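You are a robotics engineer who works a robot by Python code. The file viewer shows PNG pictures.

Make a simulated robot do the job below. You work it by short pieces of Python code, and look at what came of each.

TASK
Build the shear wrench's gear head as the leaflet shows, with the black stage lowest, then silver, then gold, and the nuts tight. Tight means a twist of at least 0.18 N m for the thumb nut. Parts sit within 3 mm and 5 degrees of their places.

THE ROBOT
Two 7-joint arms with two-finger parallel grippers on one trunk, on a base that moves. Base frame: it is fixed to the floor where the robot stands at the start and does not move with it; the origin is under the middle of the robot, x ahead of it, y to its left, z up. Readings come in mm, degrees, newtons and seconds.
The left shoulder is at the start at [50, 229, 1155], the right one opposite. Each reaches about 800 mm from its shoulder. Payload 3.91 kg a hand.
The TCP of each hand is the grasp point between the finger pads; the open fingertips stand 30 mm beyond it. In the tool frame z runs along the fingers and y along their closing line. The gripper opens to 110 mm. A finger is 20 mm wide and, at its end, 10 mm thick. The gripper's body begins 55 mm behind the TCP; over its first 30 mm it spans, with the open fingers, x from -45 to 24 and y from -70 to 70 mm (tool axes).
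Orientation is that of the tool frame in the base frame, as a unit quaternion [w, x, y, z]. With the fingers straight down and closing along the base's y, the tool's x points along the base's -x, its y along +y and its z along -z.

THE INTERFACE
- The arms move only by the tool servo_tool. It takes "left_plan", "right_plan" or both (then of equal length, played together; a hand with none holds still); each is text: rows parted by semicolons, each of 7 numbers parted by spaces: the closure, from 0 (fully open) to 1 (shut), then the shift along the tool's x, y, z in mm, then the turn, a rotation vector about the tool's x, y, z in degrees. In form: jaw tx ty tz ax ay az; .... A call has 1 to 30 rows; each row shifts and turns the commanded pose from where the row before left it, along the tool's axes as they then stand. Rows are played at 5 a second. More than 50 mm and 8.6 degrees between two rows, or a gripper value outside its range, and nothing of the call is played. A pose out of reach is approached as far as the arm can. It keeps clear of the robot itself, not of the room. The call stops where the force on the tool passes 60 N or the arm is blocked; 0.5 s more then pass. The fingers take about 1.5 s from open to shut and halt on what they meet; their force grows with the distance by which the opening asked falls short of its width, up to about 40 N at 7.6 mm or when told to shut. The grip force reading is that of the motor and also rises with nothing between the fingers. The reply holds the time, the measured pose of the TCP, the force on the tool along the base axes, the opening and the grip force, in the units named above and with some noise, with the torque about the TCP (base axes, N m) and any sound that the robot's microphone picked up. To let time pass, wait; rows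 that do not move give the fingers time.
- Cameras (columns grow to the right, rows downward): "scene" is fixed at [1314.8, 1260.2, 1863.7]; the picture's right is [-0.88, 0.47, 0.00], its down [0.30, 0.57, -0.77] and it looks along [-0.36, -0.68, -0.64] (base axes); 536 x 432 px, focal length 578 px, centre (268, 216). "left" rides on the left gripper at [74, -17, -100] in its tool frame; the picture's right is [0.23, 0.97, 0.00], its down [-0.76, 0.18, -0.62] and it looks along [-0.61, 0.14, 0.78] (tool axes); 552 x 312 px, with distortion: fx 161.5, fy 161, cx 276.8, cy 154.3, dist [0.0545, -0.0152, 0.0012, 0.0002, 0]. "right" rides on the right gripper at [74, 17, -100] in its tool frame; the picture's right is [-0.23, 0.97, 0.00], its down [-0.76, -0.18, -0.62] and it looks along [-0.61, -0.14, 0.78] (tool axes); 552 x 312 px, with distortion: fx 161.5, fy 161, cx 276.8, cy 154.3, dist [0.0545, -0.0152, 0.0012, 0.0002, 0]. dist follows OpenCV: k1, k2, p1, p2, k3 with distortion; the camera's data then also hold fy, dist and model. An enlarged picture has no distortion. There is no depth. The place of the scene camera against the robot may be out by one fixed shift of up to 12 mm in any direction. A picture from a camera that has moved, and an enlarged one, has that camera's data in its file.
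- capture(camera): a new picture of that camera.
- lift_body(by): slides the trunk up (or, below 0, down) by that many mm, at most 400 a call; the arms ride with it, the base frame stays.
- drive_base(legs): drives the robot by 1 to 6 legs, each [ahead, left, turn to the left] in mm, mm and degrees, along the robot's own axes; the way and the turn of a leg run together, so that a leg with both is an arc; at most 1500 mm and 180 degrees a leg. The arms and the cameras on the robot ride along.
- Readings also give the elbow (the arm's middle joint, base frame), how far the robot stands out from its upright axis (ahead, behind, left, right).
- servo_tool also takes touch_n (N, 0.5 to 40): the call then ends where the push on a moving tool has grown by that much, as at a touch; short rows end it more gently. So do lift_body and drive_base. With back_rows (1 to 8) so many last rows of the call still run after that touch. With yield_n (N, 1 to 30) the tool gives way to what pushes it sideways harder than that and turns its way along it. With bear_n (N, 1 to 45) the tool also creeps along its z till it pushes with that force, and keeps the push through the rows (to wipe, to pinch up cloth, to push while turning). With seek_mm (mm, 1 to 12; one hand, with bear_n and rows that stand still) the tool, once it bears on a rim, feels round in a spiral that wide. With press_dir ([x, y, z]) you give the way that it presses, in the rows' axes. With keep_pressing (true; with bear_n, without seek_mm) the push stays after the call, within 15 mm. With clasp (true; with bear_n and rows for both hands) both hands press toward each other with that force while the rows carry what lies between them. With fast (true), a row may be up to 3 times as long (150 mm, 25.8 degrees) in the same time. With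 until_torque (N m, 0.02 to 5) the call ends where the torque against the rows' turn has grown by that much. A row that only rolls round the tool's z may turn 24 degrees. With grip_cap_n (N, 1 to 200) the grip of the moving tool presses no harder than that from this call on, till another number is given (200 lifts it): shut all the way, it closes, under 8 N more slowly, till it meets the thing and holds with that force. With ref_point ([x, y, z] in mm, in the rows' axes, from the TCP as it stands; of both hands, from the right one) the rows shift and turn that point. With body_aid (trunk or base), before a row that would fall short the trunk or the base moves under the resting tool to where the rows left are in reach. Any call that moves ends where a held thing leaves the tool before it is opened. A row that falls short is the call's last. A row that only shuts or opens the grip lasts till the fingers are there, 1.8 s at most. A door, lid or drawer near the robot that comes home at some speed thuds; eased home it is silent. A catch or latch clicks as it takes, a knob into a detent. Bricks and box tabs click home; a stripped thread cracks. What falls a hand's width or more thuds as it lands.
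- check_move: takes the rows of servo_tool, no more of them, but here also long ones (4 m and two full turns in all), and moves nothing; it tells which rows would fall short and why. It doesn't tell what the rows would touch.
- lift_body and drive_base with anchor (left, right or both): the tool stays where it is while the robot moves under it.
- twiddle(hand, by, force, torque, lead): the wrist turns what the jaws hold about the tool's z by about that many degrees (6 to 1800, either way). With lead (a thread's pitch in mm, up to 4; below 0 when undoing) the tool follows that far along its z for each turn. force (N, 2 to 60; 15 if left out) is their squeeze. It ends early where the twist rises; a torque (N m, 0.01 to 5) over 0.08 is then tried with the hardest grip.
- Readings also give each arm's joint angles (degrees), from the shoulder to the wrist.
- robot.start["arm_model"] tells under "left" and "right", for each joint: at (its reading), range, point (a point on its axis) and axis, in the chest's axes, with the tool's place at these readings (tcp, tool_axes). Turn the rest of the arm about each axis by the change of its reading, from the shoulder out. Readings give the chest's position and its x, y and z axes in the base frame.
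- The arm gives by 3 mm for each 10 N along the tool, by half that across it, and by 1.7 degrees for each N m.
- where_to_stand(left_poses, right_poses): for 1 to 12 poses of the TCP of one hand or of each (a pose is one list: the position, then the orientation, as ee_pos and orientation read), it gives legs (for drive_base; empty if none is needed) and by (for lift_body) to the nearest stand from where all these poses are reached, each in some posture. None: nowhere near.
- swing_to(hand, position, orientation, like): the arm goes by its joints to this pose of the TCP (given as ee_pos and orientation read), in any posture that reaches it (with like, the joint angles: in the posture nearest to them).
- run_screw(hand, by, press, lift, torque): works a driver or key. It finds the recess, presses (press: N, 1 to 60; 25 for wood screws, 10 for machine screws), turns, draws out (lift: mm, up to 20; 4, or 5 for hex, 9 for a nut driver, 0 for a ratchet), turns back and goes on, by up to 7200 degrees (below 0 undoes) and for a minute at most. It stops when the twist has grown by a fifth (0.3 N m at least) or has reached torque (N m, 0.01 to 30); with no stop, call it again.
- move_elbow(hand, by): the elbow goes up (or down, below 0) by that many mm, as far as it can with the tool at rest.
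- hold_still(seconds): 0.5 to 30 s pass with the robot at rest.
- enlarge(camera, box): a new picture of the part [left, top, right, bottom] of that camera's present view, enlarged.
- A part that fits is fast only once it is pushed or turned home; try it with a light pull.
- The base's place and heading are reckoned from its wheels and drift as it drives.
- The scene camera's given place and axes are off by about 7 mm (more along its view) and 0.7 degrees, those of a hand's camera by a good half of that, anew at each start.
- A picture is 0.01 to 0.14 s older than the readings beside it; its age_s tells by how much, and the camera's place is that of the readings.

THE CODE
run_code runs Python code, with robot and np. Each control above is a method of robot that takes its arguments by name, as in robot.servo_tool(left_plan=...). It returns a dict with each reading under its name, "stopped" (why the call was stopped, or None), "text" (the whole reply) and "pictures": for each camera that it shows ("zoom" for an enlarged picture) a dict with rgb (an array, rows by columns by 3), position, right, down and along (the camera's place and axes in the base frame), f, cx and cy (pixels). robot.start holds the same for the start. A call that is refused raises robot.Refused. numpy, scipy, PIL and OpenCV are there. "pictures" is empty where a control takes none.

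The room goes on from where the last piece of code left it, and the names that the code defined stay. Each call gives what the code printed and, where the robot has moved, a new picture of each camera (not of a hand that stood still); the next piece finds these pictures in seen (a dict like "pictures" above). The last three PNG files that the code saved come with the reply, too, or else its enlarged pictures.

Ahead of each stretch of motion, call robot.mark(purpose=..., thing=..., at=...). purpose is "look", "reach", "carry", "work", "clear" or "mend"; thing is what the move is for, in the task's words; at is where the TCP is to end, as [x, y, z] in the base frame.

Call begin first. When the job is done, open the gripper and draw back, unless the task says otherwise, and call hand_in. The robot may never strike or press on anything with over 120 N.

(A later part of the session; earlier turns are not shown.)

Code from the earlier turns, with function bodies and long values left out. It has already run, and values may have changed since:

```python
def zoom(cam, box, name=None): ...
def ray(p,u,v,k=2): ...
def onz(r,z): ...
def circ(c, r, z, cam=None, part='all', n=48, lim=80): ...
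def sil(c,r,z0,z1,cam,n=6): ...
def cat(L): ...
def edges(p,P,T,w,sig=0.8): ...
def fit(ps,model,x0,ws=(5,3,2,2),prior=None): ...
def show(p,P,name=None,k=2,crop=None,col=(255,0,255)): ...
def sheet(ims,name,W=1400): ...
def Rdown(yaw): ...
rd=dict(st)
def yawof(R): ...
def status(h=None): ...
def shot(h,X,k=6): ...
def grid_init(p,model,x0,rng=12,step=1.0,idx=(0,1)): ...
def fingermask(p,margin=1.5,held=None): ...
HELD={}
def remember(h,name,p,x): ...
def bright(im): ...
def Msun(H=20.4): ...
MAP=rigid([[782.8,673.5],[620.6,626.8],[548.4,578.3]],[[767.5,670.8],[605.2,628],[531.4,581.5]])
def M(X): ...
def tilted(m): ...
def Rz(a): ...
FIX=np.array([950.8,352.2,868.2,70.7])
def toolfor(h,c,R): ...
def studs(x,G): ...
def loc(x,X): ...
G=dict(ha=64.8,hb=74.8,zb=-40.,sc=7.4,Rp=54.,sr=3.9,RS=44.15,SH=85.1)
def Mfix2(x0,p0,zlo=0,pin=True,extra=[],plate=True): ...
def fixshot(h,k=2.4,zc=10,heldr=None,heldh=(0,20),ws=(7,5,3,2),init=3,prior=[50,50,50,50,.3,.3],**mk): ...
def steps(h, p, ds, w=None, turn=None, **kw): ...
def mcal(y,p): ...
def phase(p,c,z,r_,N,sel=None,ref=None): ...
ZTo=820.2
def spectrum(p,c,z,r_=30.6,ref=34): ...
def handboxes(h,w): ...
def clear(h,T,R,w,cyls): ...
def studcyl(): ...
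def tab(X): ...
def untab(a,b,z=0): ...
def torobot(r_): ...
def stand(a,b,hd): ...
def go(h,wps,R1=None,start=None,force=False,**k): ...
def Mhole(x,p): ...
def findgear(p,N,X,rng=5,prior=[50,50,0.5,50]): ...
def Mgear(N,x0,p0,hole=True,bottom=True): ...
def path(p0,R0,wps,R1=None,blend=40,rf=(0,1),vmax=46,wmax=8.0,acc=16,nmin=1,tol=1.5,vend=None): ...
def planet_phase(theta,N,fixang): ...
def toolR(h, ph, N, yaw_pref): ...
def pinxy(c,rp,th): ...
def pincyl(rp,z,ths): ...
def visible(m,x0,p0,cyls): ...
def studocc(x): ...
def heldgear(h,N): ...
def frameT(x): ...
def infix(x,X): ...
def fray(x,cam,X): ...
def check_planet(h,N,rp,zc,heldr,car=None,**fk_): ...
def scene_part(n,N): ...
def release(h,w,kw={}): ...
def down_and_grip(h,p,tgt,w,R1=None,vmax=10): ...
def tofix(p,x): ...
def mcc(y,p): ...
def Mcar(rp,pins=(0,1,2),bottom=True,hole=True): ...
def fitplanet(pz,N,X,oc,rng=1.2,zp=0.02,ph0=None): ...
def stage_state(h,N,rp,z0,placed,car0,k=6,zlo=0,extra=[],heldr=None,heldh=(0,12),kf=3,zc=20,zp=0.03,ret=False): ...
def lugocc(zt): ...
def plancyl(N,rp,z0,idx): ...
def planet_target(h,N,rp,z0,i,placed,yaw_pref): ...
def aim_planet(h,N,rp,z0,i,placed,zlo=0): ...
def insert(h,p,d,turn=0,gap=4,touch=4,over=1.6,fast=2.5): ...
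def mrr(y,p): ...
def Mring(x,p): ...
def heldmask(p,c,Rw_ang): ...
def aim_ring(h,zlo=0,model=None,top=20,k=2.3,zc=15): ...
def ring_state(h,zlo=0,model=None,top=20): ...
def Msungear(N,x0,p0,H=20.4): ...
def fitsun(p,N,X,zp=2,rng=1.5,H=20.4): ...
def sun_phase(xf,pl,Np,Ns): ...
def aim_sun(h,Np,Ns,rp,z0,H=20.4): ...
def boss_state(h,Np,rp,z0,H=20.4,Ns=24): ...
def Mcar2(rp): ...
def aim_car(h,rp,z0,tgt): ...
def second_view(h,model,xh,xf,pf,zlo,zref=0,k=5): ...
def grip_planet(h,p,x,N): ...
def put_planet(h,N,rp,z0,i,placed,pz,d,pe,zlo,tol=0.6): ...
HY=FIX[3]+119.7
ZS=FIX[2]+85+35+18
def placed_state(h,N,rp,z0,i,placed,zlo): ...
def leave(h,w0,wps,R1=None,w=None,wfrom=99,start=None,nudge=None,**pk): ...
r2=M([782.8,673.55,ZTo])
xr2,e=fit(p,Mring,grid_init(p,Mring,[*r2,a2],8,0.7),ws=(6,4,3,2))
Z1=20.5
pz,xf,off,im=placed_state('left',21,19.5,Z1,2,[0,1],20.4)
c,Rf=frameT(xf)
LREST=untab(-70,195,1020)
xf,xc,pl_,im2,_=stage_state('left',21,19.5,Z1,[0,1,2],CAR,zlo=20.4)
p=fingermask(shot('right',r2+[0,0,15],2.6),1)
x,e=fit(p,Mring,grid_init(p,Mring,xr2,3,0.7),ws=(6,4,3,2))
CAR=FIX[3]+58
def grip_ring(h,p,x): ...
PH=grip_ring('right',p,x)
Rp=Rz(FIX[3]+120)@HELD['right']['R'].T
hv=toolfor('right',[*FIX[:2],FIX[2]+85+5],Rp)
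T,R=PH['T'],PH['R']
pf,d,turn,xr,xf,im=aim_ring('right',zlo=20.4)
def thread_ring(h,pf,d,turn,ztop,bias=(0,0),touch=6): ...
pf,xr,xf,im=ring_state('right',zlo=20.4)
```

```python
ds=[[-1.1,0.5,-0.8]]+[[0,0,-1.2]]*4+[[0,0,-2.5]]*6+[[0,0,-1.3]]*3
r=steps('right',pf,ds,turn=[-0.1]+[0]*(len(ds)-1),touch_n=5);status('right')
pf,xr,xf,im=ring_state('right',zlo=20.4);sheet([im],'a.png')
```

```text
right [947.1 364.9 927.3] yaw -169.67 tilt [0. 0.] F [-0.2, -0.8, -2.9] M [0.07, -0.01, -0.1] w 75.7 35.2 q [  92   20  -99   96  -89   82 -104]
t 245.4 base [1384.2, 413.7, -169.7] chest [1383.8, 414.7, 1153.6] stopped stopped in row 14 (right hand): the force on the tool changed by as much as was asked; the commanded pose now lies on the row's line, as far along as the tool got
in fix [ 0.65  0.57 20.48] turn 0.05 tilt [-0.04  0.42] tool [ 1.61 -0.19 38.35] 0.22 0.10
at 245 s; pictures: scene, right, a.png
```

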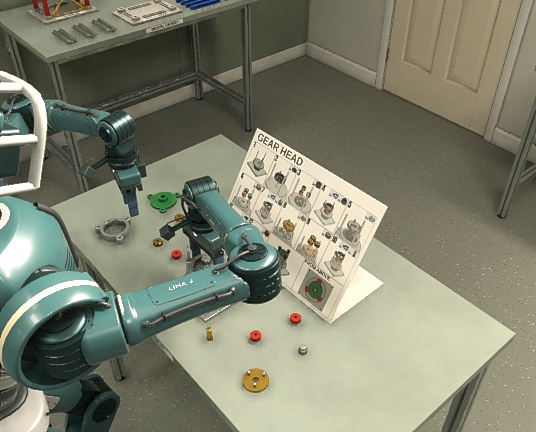

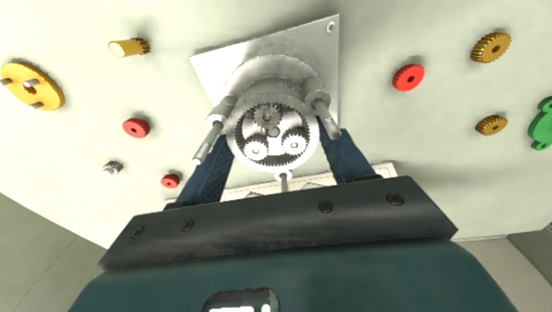

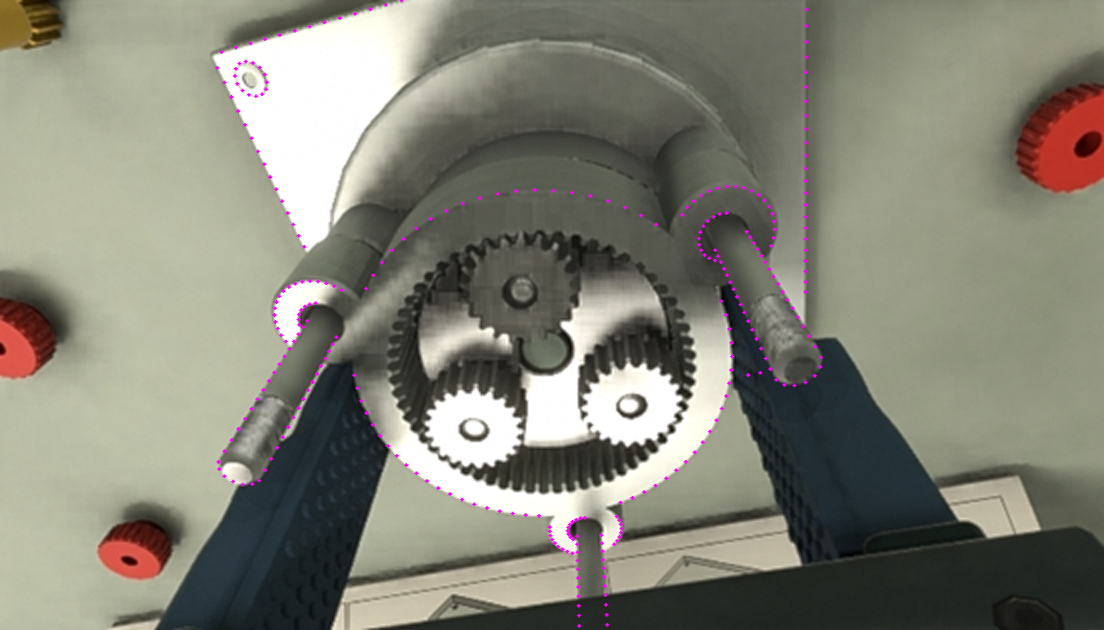

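```python
ssp=M([880.3,610.9,ZTo])+[1,-3,0];T,R=pf['T'],pf['R']
robot.mark(purpose='reach',thing='silver sun gear',at=list(map(float,ssp+[0,0,44])))
r=leave('right',84,[[T[0],T[1],ZS-8],ssp+[0,-15,ZS-8-ZTo],ssp+[0,0,66]],Rdown(HY-10),w=26,start=(T,R),rf=(0.3,0.8),blend=[28,70]);status('right')
p=fingermask(shot('right',ssp+[0,0,14],6),0.5);X=grid_init(p,Msun(),ssp,7,.4);x,e,m=fitsun(p,18,X,zp=1);print(x,e,p['T'])
im=show(dict(p,rgb=bright(p['rgb'])),m(x,p)[0]);
xf,xc,pl_,im2,_=stage_state('left',21,19.5,Z1,[0,1,2],CAR,zlo=40.9);print([infix(xf,v[:3]) for v in pl_.values()]);sheet([im,im2],'a.png',1200)
```

```text
right [851.3 627.8 886.4] yaw 179.89 tilt [-0.   -0.11] F [0.3, -0.3, -0.7] M [0.0, -0.01, -0.02] w 25.7 0.1 q [  87   55 -100   93  -92   77 -131]
t 249.3 base [1384.2, 413.7, -169.7] chest [1385.0, 414.2, 1156.7] stopped None
[851.15 629.35 817.47  16.3 ] 0.25642012531931946 [851.51 628.28 887.21]
fix [949.86 364.61 870.44  70.08  -0.11   0.01] e 0.24
planet 0 r 19.95 angle 55.91 ring phase error -6.6 deg score 0.71
planet 1 r 19.19 angle 58.38 ring phase error -5.2 deg score 0.52
planet 2 r 20.05 angle 59.64 ring phase error 4.1 deg score 0.55
[array([11.13, 16.51, 28.63]), array([-19.24,   0.53,  28.56]), array([  9.86, -17.44,  28.61])]
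at 249 s; pictures: scene, right, a.png
```

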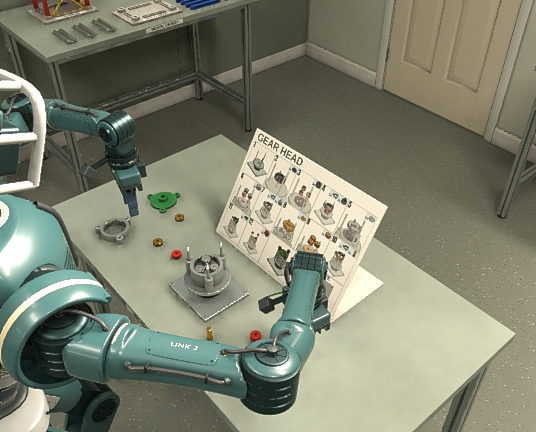

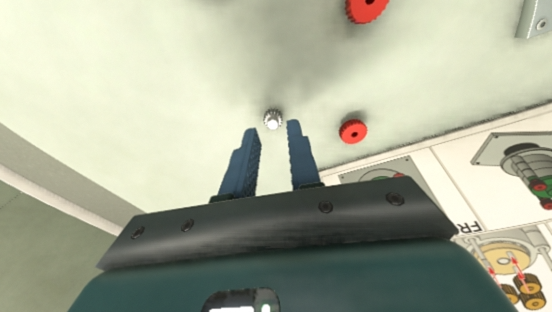

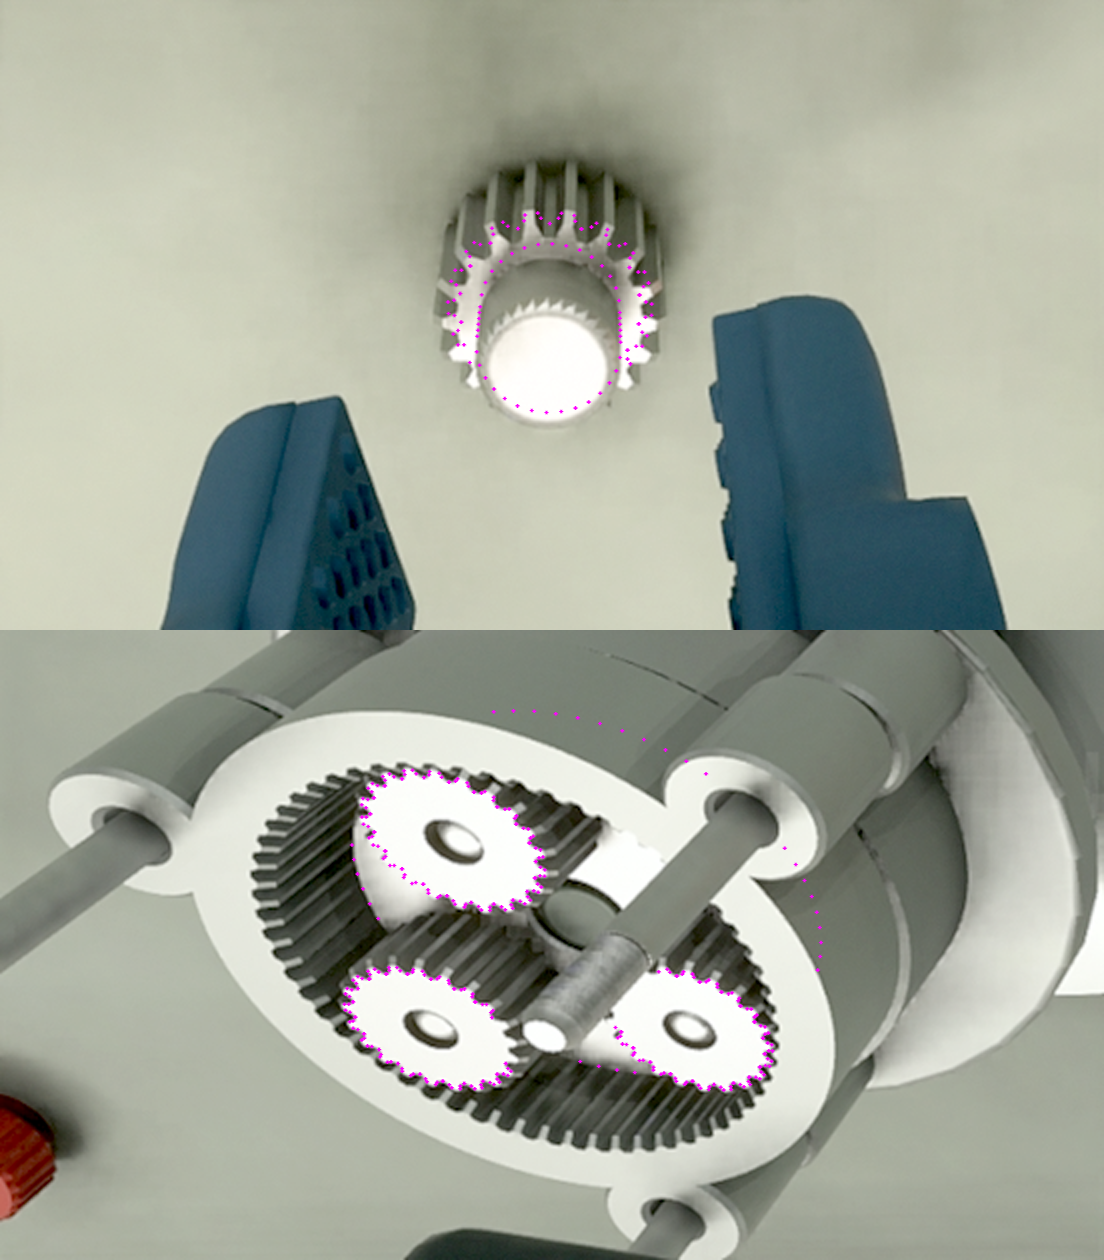

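```python
def Msungear(N,x0,p0,H=20.4):
    mg=Mgear(N,x0,p0,hole=False);mg=visible(mg,x0,p0,[(x0[0],x0[1],6.3,x0[2]+11,x0[2]+H)])
    def m(x,p):
        cam=p['position']
        return cat([mg(x,p),circ(x,4.8,x[2]+H,n=36),circ(x,5.95,x[2]+11.9,cam,'near',n=30),sil(x,5.95,x[2]+13,x[2]+H-2,cam)])
    return m
def fitsun2(p,N,X,zp=2,H=20.4):
    best=None
    for ph in np.arange(0,360/N,360/N/6):
        x=np.r_[X,ph];m=Msungear(N,x,p,H);x,e=fit(p,m,x,ws=(2.5,2,1.5,1.5),prior=[50,50,zp,50])
        _,_,ok=edges(p,*m(x,p),1);s_=ok.mean()-e
        if best is None or s_>best[0]: best=(s_,x,m,e)
    return best[1],best[3],best[2]
X=onz(ray(p,547,366),ZTo+20.4)-[0,0,20.4]
x,e,m=fitsun2(p,18,X,1);print(x,e)
im=show(dict(p,rgb=bright(p['rgb'])),m(x,p)[0],k=3,crop=80)
assert e<0.35 and abs(x[2]-ZTo)<2.5
r=down_and_grip('right',p,x[:3]+[0,0,44.2],5);status('right')
p=fingermask(shot('right',x[:3]+[0,0,14],6),0.3)
X=grid_init(p,lambda x,p:circ(x,4.8,x[2]+20.4,n=36),x[:3],2,.2);x1,e,m=fitsun2(p,18,X,1.5);print(x1,e,p['R'].T@(x1[:3]-p['T']));PH=p
sheet([im,show(dict(p,rgb=bright(p['rgb'])),m(x1,p)[0],k=3,crop=80)],'a.png')
```

```text
[851.17 629.34 820.26  16.33] 0.26433416915597807
right [850.2 629.8 862.7] yaw 179.89 tilt [-0.   -0.11] F [0.4, -0.7, 0.5] M [0.02, -0.01, 0.03] w 10.5 27.4 q [  84   54 -101   92  -94   75 -132]
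t 251.1 base [1384.2, 413.7, -169.7] chest [1385.0, 414.3, 1156.7] stopped None
[852.01 628.8  821.02  23.32] 0.1879595468893194 [ 1.29  0.15 42.03]
at 251 s; pictures: scene, right, a.png
```

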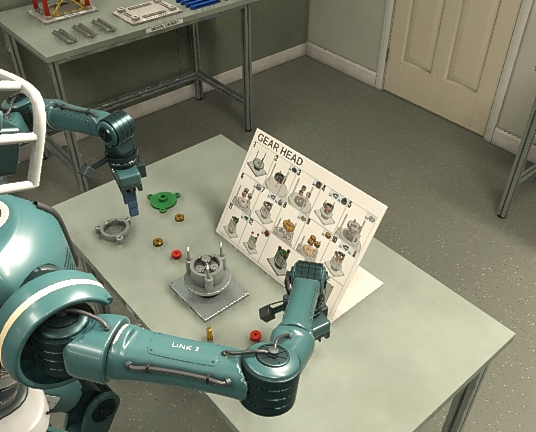

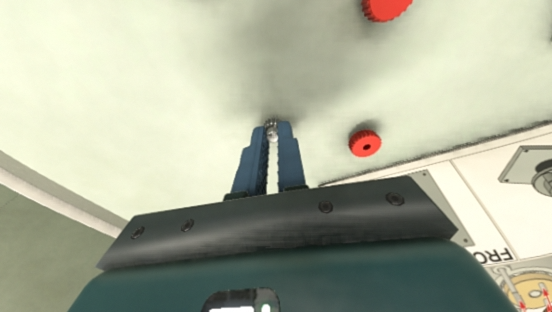

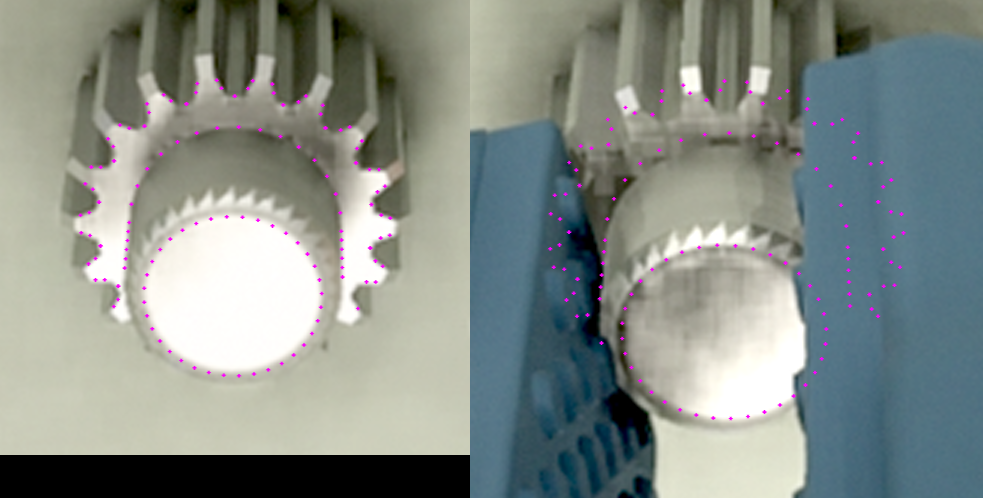

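```python
x0=np.r_[p['T']+p['R']@[0.6,0,43],16.33];m=Msungear(18,x0,p);x0=grid_init(p,m,x0,1,.15);x1,e=fit(p,m,x0,ws=(2,1.5,1.5),prior=[50,50,1,1]);print(p['R'].T@(x1[:3]-p['T']),x1,e)
im0=show(dict(p,rgb=bright(p['rgb'])),m(x1,p)[0],k=3,crop=80)
remember('right','ss',p,x1)
sph,qq=sun_phase(xf,pl_,21,18);Rp=toolR('right',sph,18,HY-8);cF,RF=frameT(FIX)
fin=toolfor('right',cF+RF@[0.4,0,Z1+8],Rp);T,R=PH['T'],PH['R']
robot.mark(purpose='carry',thing='silver sun gear',at=list(map(float,fin)))
r=go('right',[[T[0]+5,T[1]-15,ZS+8],[fin[0],fin[1],ZS+8],fin+[0,0,16.5]],Rp,start=(T,R),rf=(0.2,0.7),blend=[70,28],tol=1.0);status('right')
pz,xs_,xf,pl2,im=aim_sun('right',21,18,19.5,Z1)
print('sun in fix',infix(xf,xs_[:3]),[infix(xf,v[:3]) for v in pl2.values()])
X2,im2=second_view('left',lambda x,p:Msungear(18,x,p),xs_,xf,pz,40.9,15,k=6);sheet([im0,im,im2],'a.png',1200)
```

```text
[ 1.27  0.08 42.1 ] [851.99 628.87 820.95  17.51] 0.21279139885454063
right [948.9 363.1 956.6] yaw -170.24 tilt [0.09 0.24] F [1.2, -0.1, -0.8] M [0.02, -0.01, -0.02] w 10.5 23.9 q [  94   20  -96   97  -87   85 -103]
t 255.0 base [1384.2, 413.7, -169.7] chest [1383.9, 414.4, 1155.1] stopped None
sun [ 1.24  0.22 42.08] 0.13
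fix [949.26 363.76 868.66  70.41  -0.01  -0.06] e 0.23
planet 0 r 20.63 angle 56.15 ring phase error -5.7 deg score 0.08
planet 1 r 19.19 angle 56.36 ring phase error 8.3 deg score 0.07
planet 2 r 19.49 angle 61.07 ring phase error 6.5 deg score 0.69
sun in fix [ 0.23 -1.06 45.72] [array([11.5 , 17.1 , 28.62]), array([-19.14,   1.19,  28.61]), array([ 10.07, -16.73,  28.58])]
two views [-0.04 -0.22 44.53] [0.2, 0.2] 0.25 0.35
at 255 s; pictures: scene, right, a.png
```

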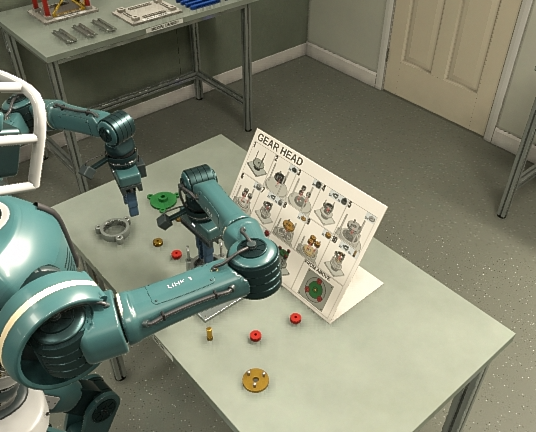

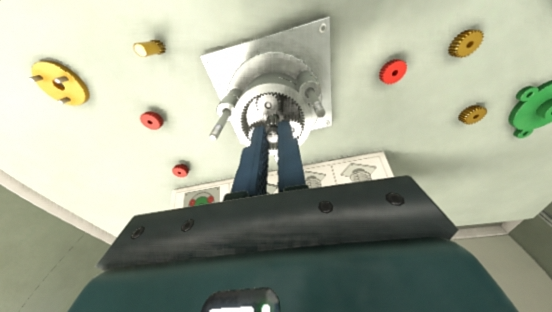

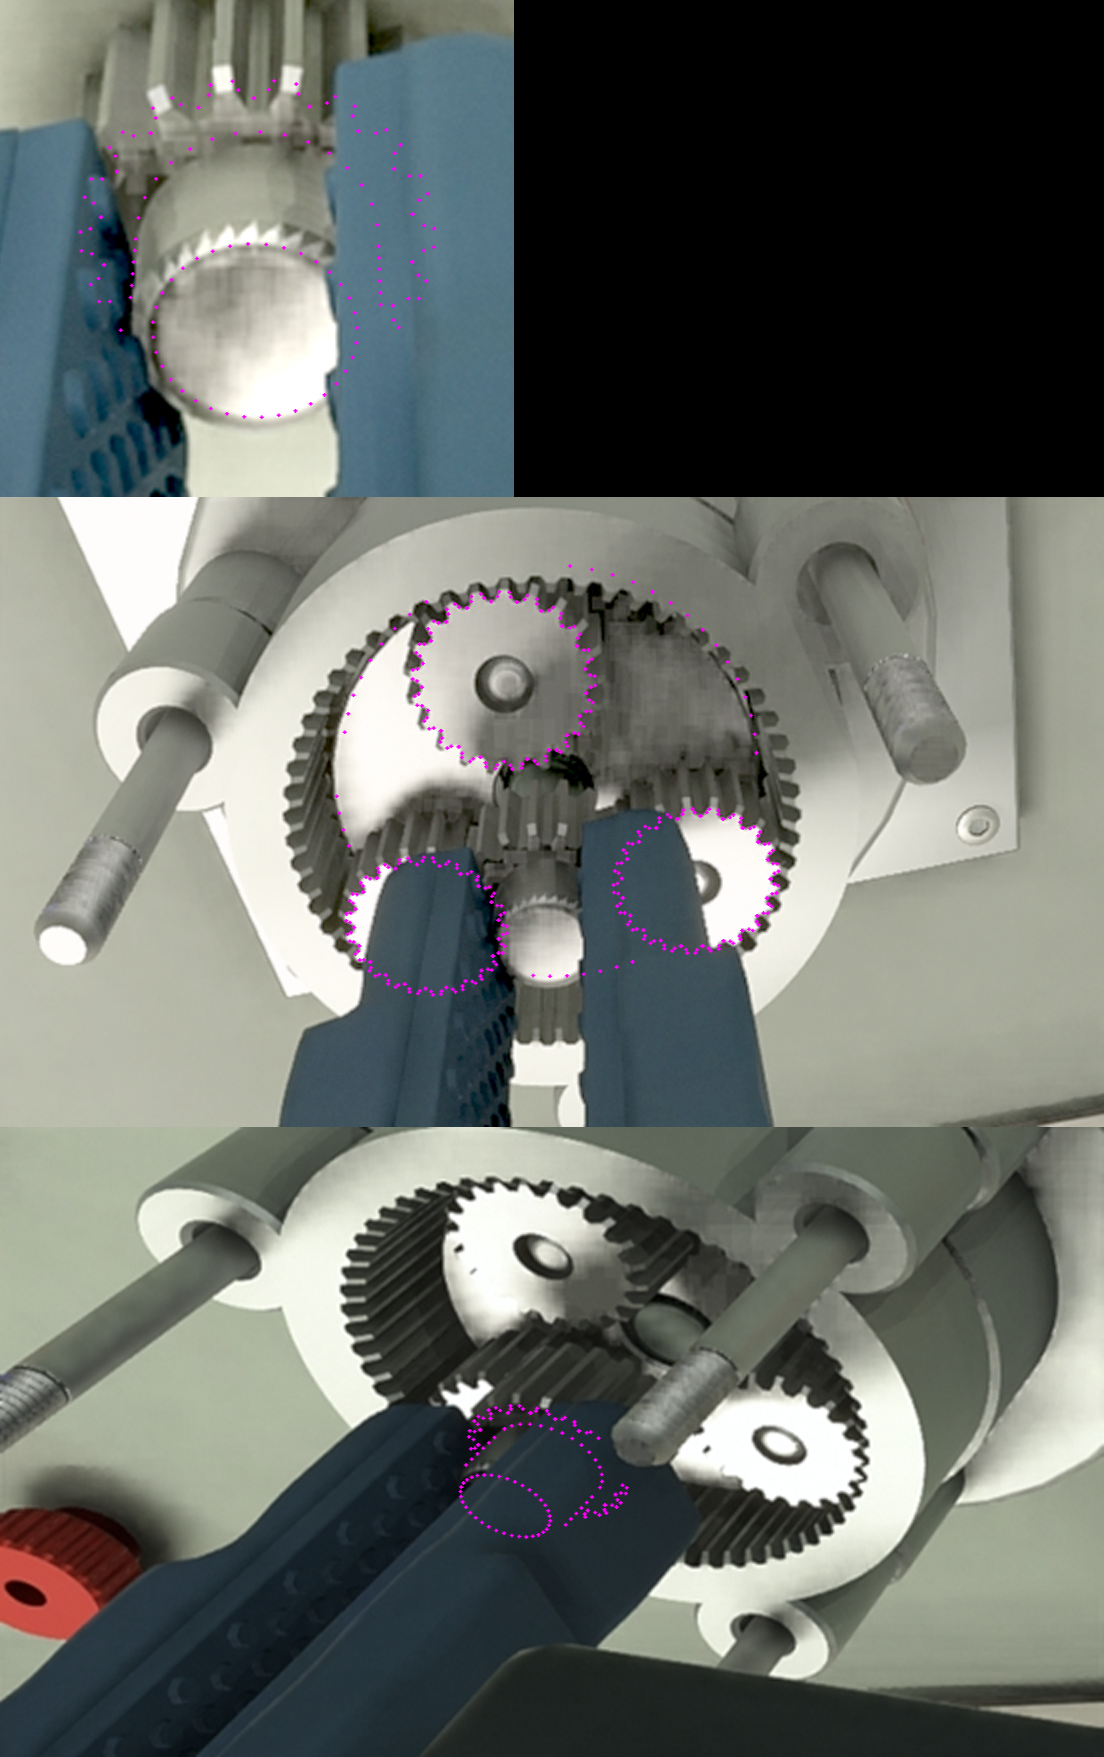

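```python
HELD['right']['c']=np.array([0.8,0.0,42.9])
c,Rf=frameT(xf);d=Rf@np.array([0.35,0.65,-16.5])
r=insert('right',pz,d,gap=4.2,touch=4.5);status('right')
pz,xs_,xf,pl2,im=aim_sun('right',21,18,19.5,Z1)
print('sun in fix',infix(xf,xs_[:3]),[infix(xf,v[:3]) for v in pl2.values()]);sheet([im],'a.png')
```

```text
right [948.9 366.  941.4] yaw -170.24 tilt [0.09 0.24] F [-0.7, 0.5, 0.6] M [-0.01, 0.02, -0.01] w 10.6 23.7 q [  93   20  -98   97  -88   83 -103]
t 257.7 base [1384.2, 413.7, -169.7] chest [1384.5, 415.8, 1156.6] stopped stopped in row 11 (right hand): the force on the tool changed by as much as was asked; the commanded pose now lies on the row's line, as far along as the tool got
sun [ 0.76  0.07 42.88] 0.42
fix [948.93 365.26 869.57  70.55  -0.07  -0.13] e 0.20
planet 0 r 17.82 angle 56.89 ring phase error 3.8 deg score nan
planet 1 r 19.15 angle 56.16 ring phase error 7.5 deg score 0.12
planet 2 r 19.45 angle 61.10 ring phase error 6.4 deg score 0.46
sun in fix [ 0.88 -0.84 29.2 ] [array([ 9.72, 14.85, 28.64]), array([-19.12,   1.21,  28.6 ]), array([ 10.03, -16.72,  28.56])]
at 258 s; pictures: scene, right, a.png
```

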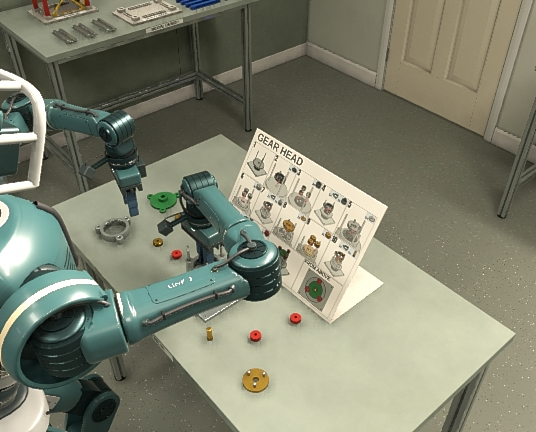

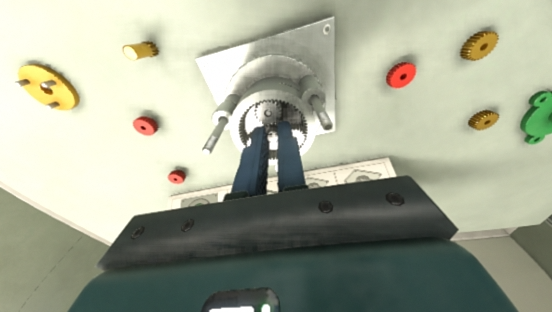

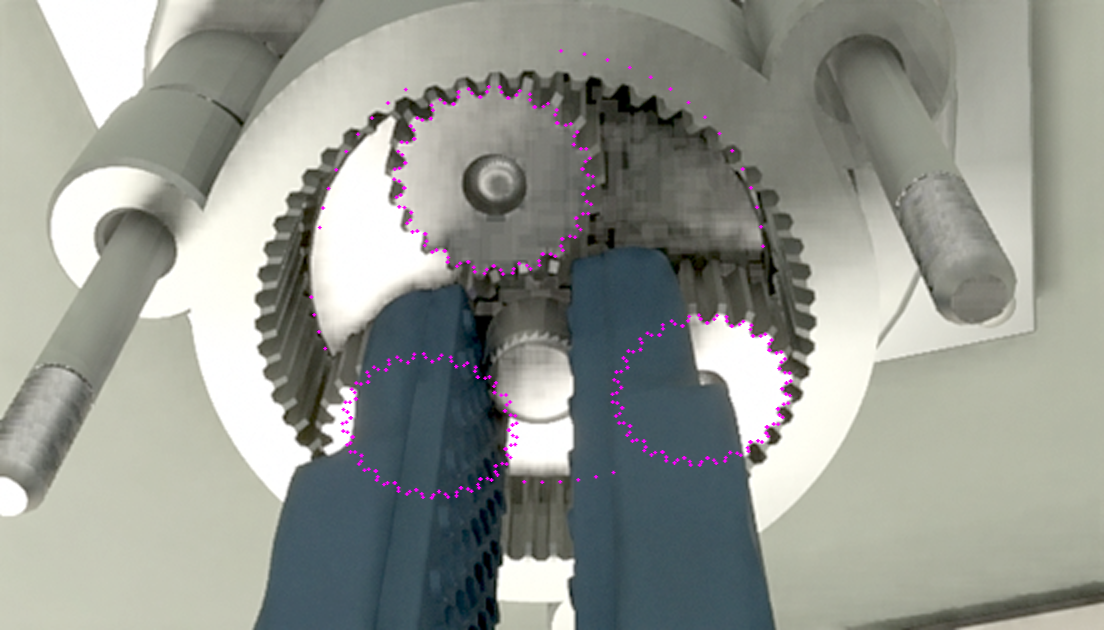

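```python
gcp=M([1004.85,628.24,ZTo])+[0,-1.5,0];ag=56.0+MAP[2]+120;T,R=pz['T'],pz['R'];c,Rf=frameT(xf)
robot.mark(purpose='reach',thing='gold carrier',at=list(map(float,gcp+[0,0,33])))
r=leave('right',19,[[T[0],T[1],ZS-8],gcp+[0,-15,ZS-8-ZTo],gcp+[0,0,60]],Rdown(ag),w=70,start=(T,R),nudge=Rf@[-0.5,0.7,0.2],rf=(0.3,0.8),blend=[28,70]);status('right')
p=fingermask(shot('right',gcp+[0,0,10],3.3),1);m=Mcar(18);xgc,e=fit(p,m,grid_init(p,m,[*gcp,ag],6,0.5));print(xgc,e,p['T'])
im=show(p,m(xgc,p)[0])
def boss_state(h,Np,rp,z0,H=20.4,Ns=24):
    xf,xc,pl,im,pz=stage_state(h,Np,rp,z0,[0,1,2],CAR,zlo=z0+20.4)
    m=visible(Msun(H),[*xf[:2],xf[2]+z0+8],pz,studocc(xf));xb,e=fit(pz,m,grid_init(pz,m,[*xf[:2],xf[2]+z0+8.1],2,.25),ws=(3,2,2),prior=[50,50,.02]);print('boss in fix',infix(xf,xb),e)
    return infix(xf,xb),show(dict(pz,rgb=bright(pz['rgb'])),m(xb,pz)[0])
bs_f,im2=boss_state('left',21,19.5,Z1);sheet([im,im2],'a.png',1200)
```

```text
right [976.5 642.1 877.4] yaw 174.04 tilt [-0.13 -0.34] F [-0.7, 0.0, 1.0] M [0.0, 0.01, -0.02] w 69.8 0.1 q [  86   71 -104  122 -101   75 -111]
t 262.3 base [1384.2, 413.7, -169.7] chest [1384.1, 415.4, 1159.0] stopped None
[975.59 641.59 819.38 173.9 ] 0.25608942998872075 [976.87 641.51 878.23]
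fix [949.64 364.74 869.94  70.08   0.     0.13] e 0.24
planet 0 r 20.31 angle 56.20 ring phase error -5.9 deg score 0.54
planet 1 r 19.18 angle 57.43 ring phase error -7.0 deg score 0.49
planet 2 r 19.87 angle 60.17 ring phase error 5.0 deg score 0.55
boss in fix [-0.43  0.39 28.6 ] 0.5069954955700291
at 262 s; pictures: scene, right, a.png
```

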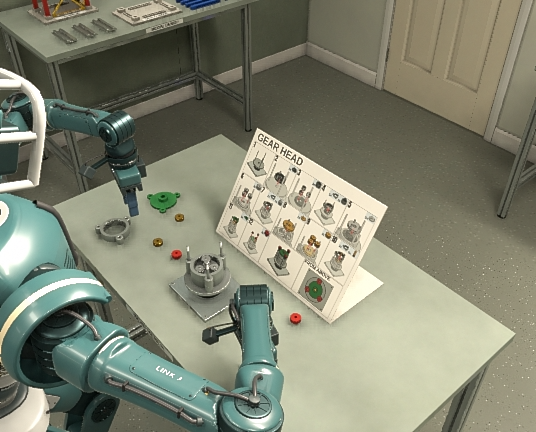

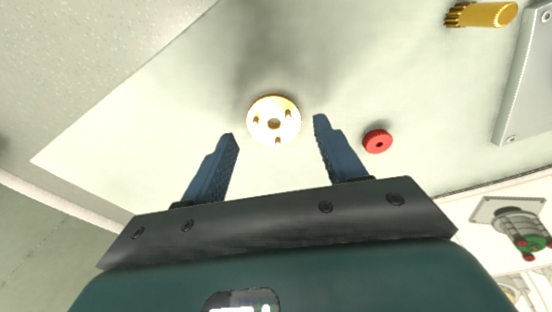

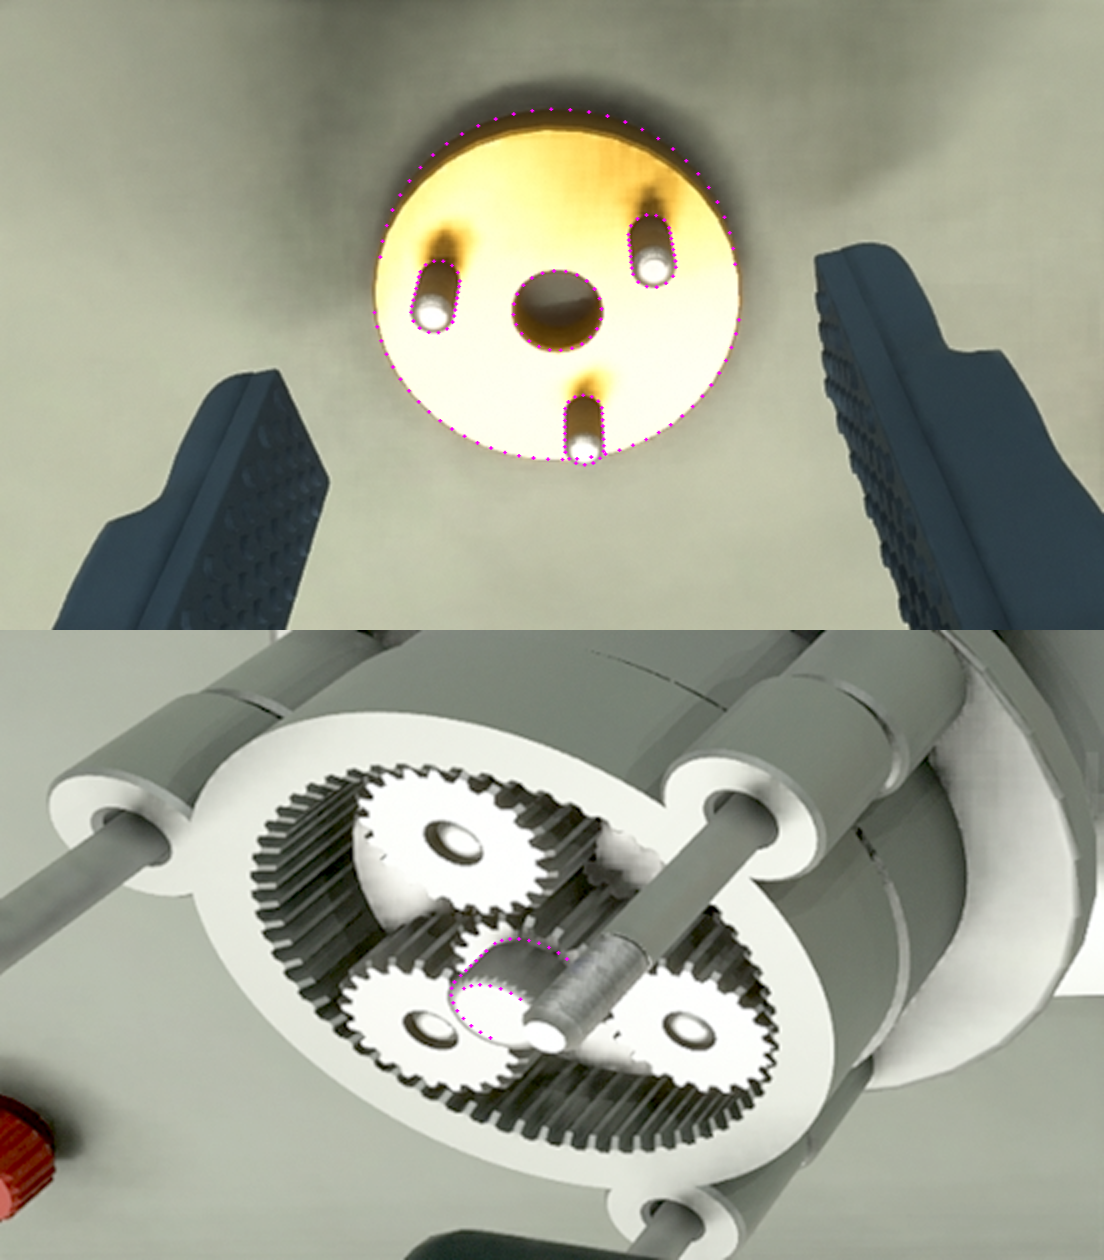

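```python
def scene_fix(zlo,top=2):
    pS=dict(zoom('scene',[163,240,252,322]));x0=np.array([987.95,347.2,872,72.18])
    m=tilted(Mfix2(x0,pS,pin=False,zlo=zlo,plate=False,extra=[(x0[0],x0[1],39,872,872+zlo+top)]+[(q[0],q[1],10,872,872+zlo) for q in studs(x0,G)]))
    xS,e=fit(pS,m,[*x0,0,0],ws=(3,2,2),prior=[50,50,50,50,.5,.5]);return pS,xS,e
pS,xS,e=scene_fix(40.9);print(xS,e)
pF=tofix(pS,xS);oc=[(44*np.cos(np.radians(a)),44*np.sin(np.radians(a)),4,0,86) for a in(0,120,240)]
mb=visible(lambda x,p:cat([circ(x,4.8,x[2]+20.4,n=36),sil(x,5.95,x[2]+13,x[2]+18,p['position'])]),[0,0,28.7],pF,oc)
xb,e=fit(pF,mb,grid_init(pF,mb,[0,0,28.7],2,.2),ws=(2,1.5),prior=[50,50,.02]);print(xb,e)
im=show(pF,mb(xb,pF)[0],k=4,crop=200)
r=down_and_grip('right',p,xgc[:3]+[0,0,33.3],48.5,Rdown(xgc[3]));status('right')
p=fingermask(shot('right',xgc[:3]+[0,0,10],3.3),1);m=Mcar(18);x1,e=fit(p,m,grid_init(p,m,xgc,2,0.5));print(x1,e,p['R'].T@(x1[:3]-p['T']));PH=p
sheet([im,show(p,m(x1,p)[0],crop=40)],'a.png')
```

```text
[991.4  356.18 881.89  72.3    0.36  -0.45] 0.26365960861349935
[ 1.   -0.35 28.7 ] 0.41058613966747215
right [976.2 642.  851.5] yaw 173.58 tilt [0.01 0.23] F [-0.1, -0.4, 1.0] M [-0.03, -0.01, 0.01] w 53.7 24.1 q [  82   70 -105  120 -104   72 -110]
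t 264.9 base [1384.2, 413.7, -169.7] chest [1384.1, 415.4, 1159.0] stopped None
[975.77 642.52 818.66 173.99] 0.24678564577455037 [-0.36 -0.2  32.72]
at 265 s; pictures: scene, right, a.png
```

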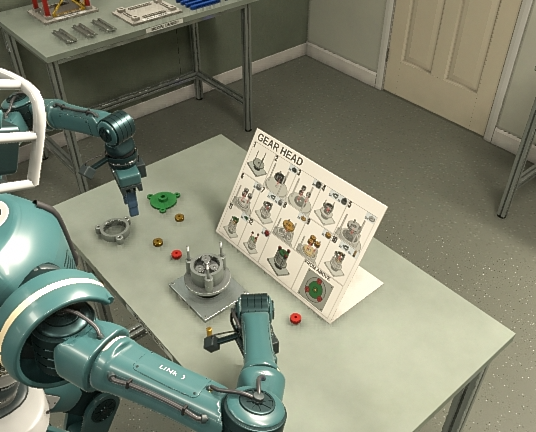

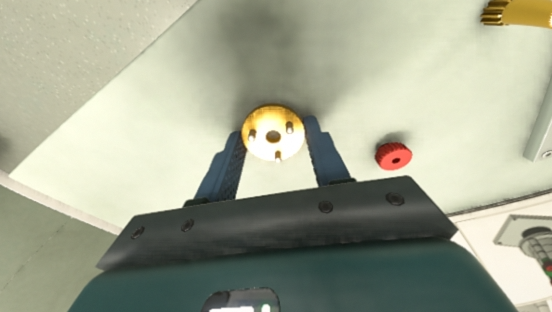

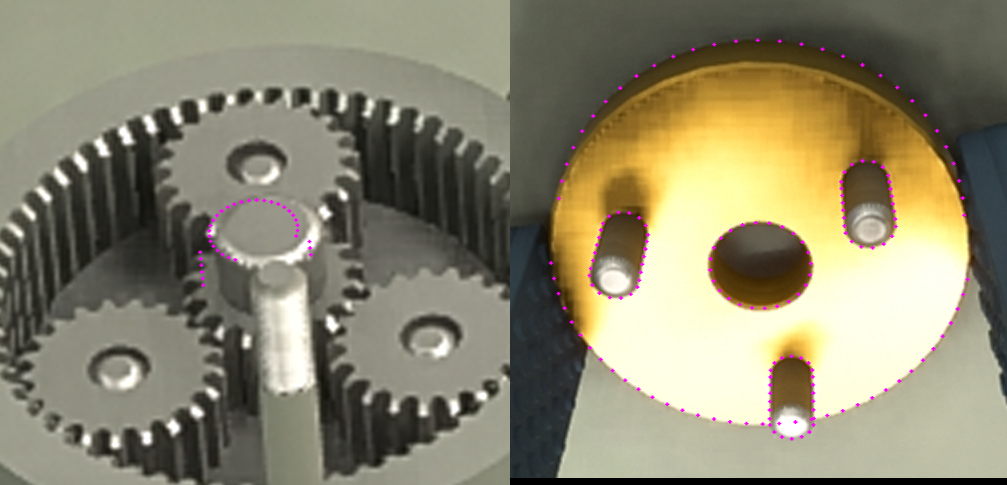

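```python
remember('right','gc',p,x1);Z2=41.0;CAR=FIX[3]+60
Rp=Rz(CAR)@HELD['right']['R'].T;print(yawof(Rp))
cF,RF=frameT(FIX);fin=toolfor('right',cF+RF@[0.3,0.2,Z2],Rp);T,R=PH['T'],PH['R']
print(clear('right',fin,Rp,62,studcyl()))
robot.mark(purpose='carry',thing='gold carrier',at=list(map(float,fin)))
r=go('right',[[T[0],T[1]-10,ZS],[fin[0],fin[1],ZS],fin+[0,0,13.5]],Rp,start=(T,R),rf=(0.2,0.8),blend=[60,26],tol=1.0);status('right')
pf,d,turn,xh,xf,im=aim_car('right',18,Z2,[0.4,0.3]);sheet([im],'a.png')
```

```text
129.66738288882198
[(8.7, 'finger', 'stud1'), (8.7, 'tip', 'stud1'), (9.2, 'finger', 'stud0')]
right [951.3 364.4 957.4] yaw 130.20 tilt [0.1  0.21] F [0.2, 0.9, -2.0] M [0.01, 0.04, -0.02] w 53.7 23.8 q [ 95  20 -98  97 -86  83 -42]
t 268.8 base [1384.2, 413.7, -169.7] chest [1383.7, 414.4, 1157.4] stopped None
held [951.75 364.48 925.34 130.64   0.31   0.25] 0.25 [-0.42 -0.21 32.66]
in fix [ 0.48 -3.2  56.31] need [ -3.32   1.12 -15.31] turn -0.22 0.23 [948.59 365.17 869.04  70.41   0.07  -0.02]
at 269 s; pictures: scene, right, a.png
```

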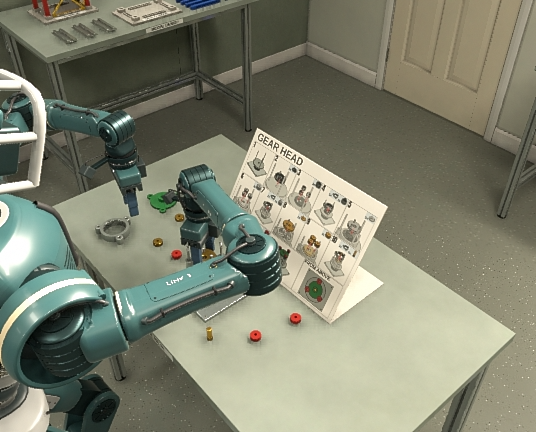

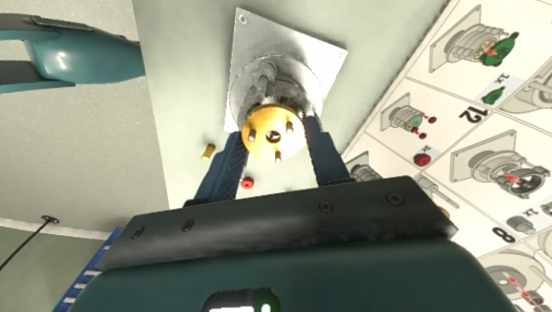

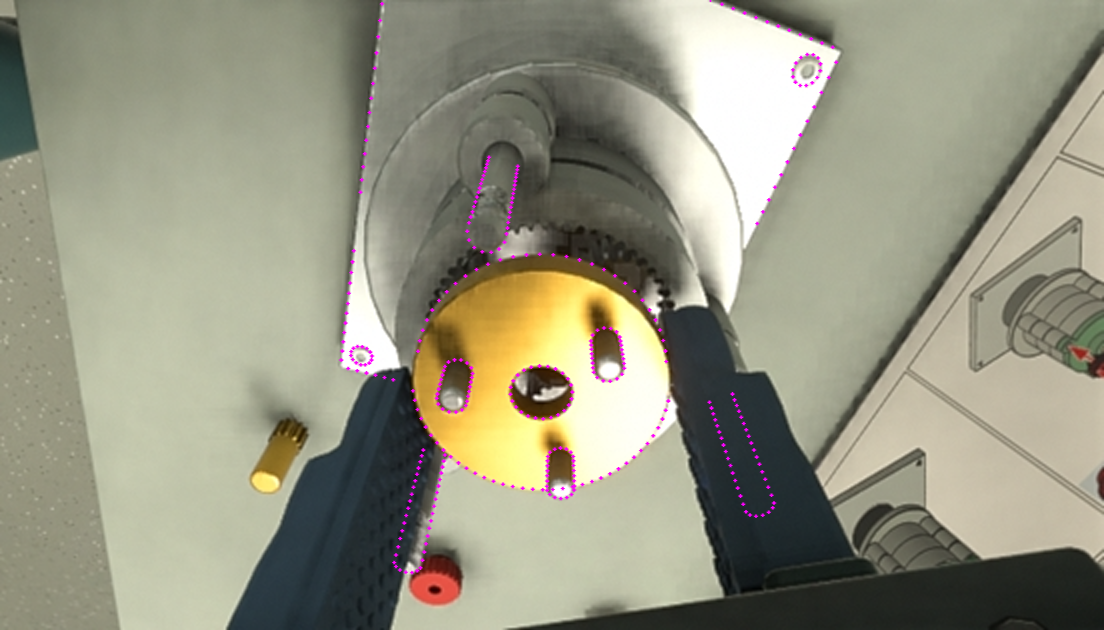

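```python
import inspect
status('right'); status('left')
print(HELD)
```

```text
right [951.3 364.4 957.4] yaw 130.20 tilt [0.1  0.21] F [0.2, 0.9, -2.0] M [0.01, 0.04, -0.02] w 53.7 23.8 q [ 95  20 -98  97 -86  83 -42]
t 268.8 base [1384.2, 413.7, -169.7] chest [1383.7, 414.4, 1157.4] stopped None
left [1051.8  185.3 1022. ] yaw 175.30 tilt [ 0.32 -0.47] F [0.6, 0.3, -1.2] M [-0.02, -0.01, 0.01] w 40.2 0.0 q [  89   47  -78  122   96 -100   60]
t 268.8 base [1384.2, 413.7, -169.7] chest [1383.7, 414.4, 1157.4] stopped None
{'left': {'name': 'planet', 'c': array([ 0.11, -0.08, 33.13]), 'R': array([[ 0.14,  0.99, -0.  ],
       [ 0.99, -0.14,  0.  ],
       [-0.  , -0.  , -1.  ]])}, 'right': {'name': 'gc', 'c': array([-0.36, -0.2 , 32.72]), 'R': array([[-1.  ,  0.01,  0.  ],
       [ 0.01,  1.  , -0.  ],
       [-0.  , -0.  , -1.  ]])}}
at 269 s; pictures: none, as the robot has not moved
```

```python
robot.mark(purpose='carry',thing='gold carrier',at=[float(v) for v in pf['T']+d])
dz=-5.0
r=steps('right',pf,[[d[0]*.5,d[1]*.5,dz*.4],[d[0]*.5,d[1]*.5,dz*.4],[0,0,dz*.2]],turn=[turn,0,0]);status('right')
pf,d,turn,xh,xf,im=aim_car('right',18,Z2,[0.4,0.3]);sheet([im],'a.png')
```

```text
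right [947.  365.6 953.1] yaw 129.69 tilt [ 0. -0.] F [0.0, -1.0, -0.8] M [-0.02, -0.01, 0.01] w 53.7 23.3 q [ 95  20 -98  96 -86  83 -43]
t 269.5 base [1384.2, 413.7, -169.7] chest [1383.6, 414.4, 1157.4] stopped None
held [947.53 365.56 920.75 130.07   0.24   0.21] 0.24 [-0.42 -0.21 32.7 ]
in fix [ 0.36  1.79 52.12] need [  1.41  -0.47 -11.12] turn 0.38 0.23 [949.06 364.6  868.63  70.45  -0.03   0.04]
at 270 s; pictures: scene, right, a.png
```

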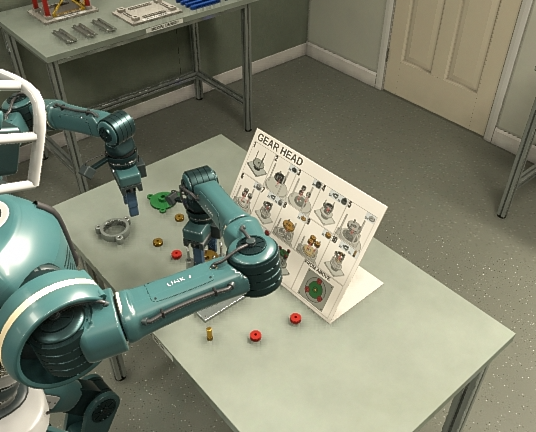

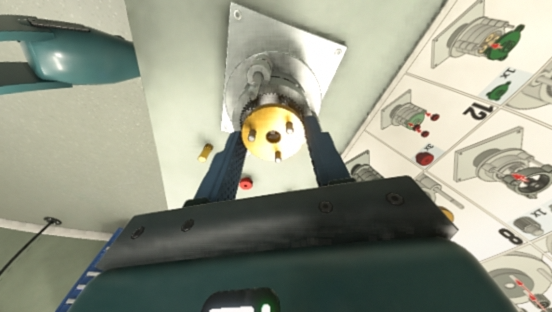

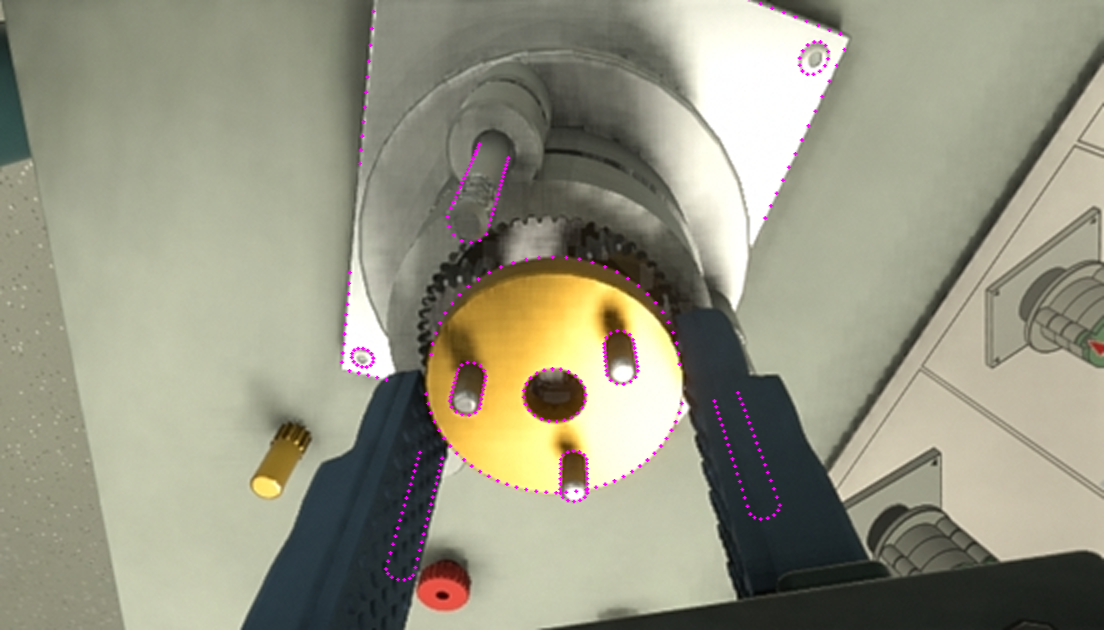

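```python
r=insert('right',pf,d,turn,gap=2.9,touch=4.5);status('right');print(r['stopped'])
pf,d,turn,xh,xf,im=aim_car('right',18,Z2,[0.4,0.3]);sheet([im],'a.png')
```

```text
right [949.4 365.  941.8] yaw 130.20 tilt [-0.1   0.05] F [-0.3, 0.4, 2.3] M [0.06, 0.05, 0.01] w 53.7 24.2 q [ 94  20 -99  97 -88  82 -43]
t 271.3 base [1384.2, 413.7, -169.7] chest [1383.8, 414.5, 1157.5] stopped None
None
held [949.27 364.71 909.81 130.61   0.37   0.96] 0.25 [-0.49 -0.1  32.55]
in fix [ 0.18  0.58 40.9 ] need [0.34 0.11 0.1 ] turn -0.21 0.24 [949.64 364.36 868.91  70.4    0.02   0.16]
at 271 s; pictures: scene, right, a.png
```

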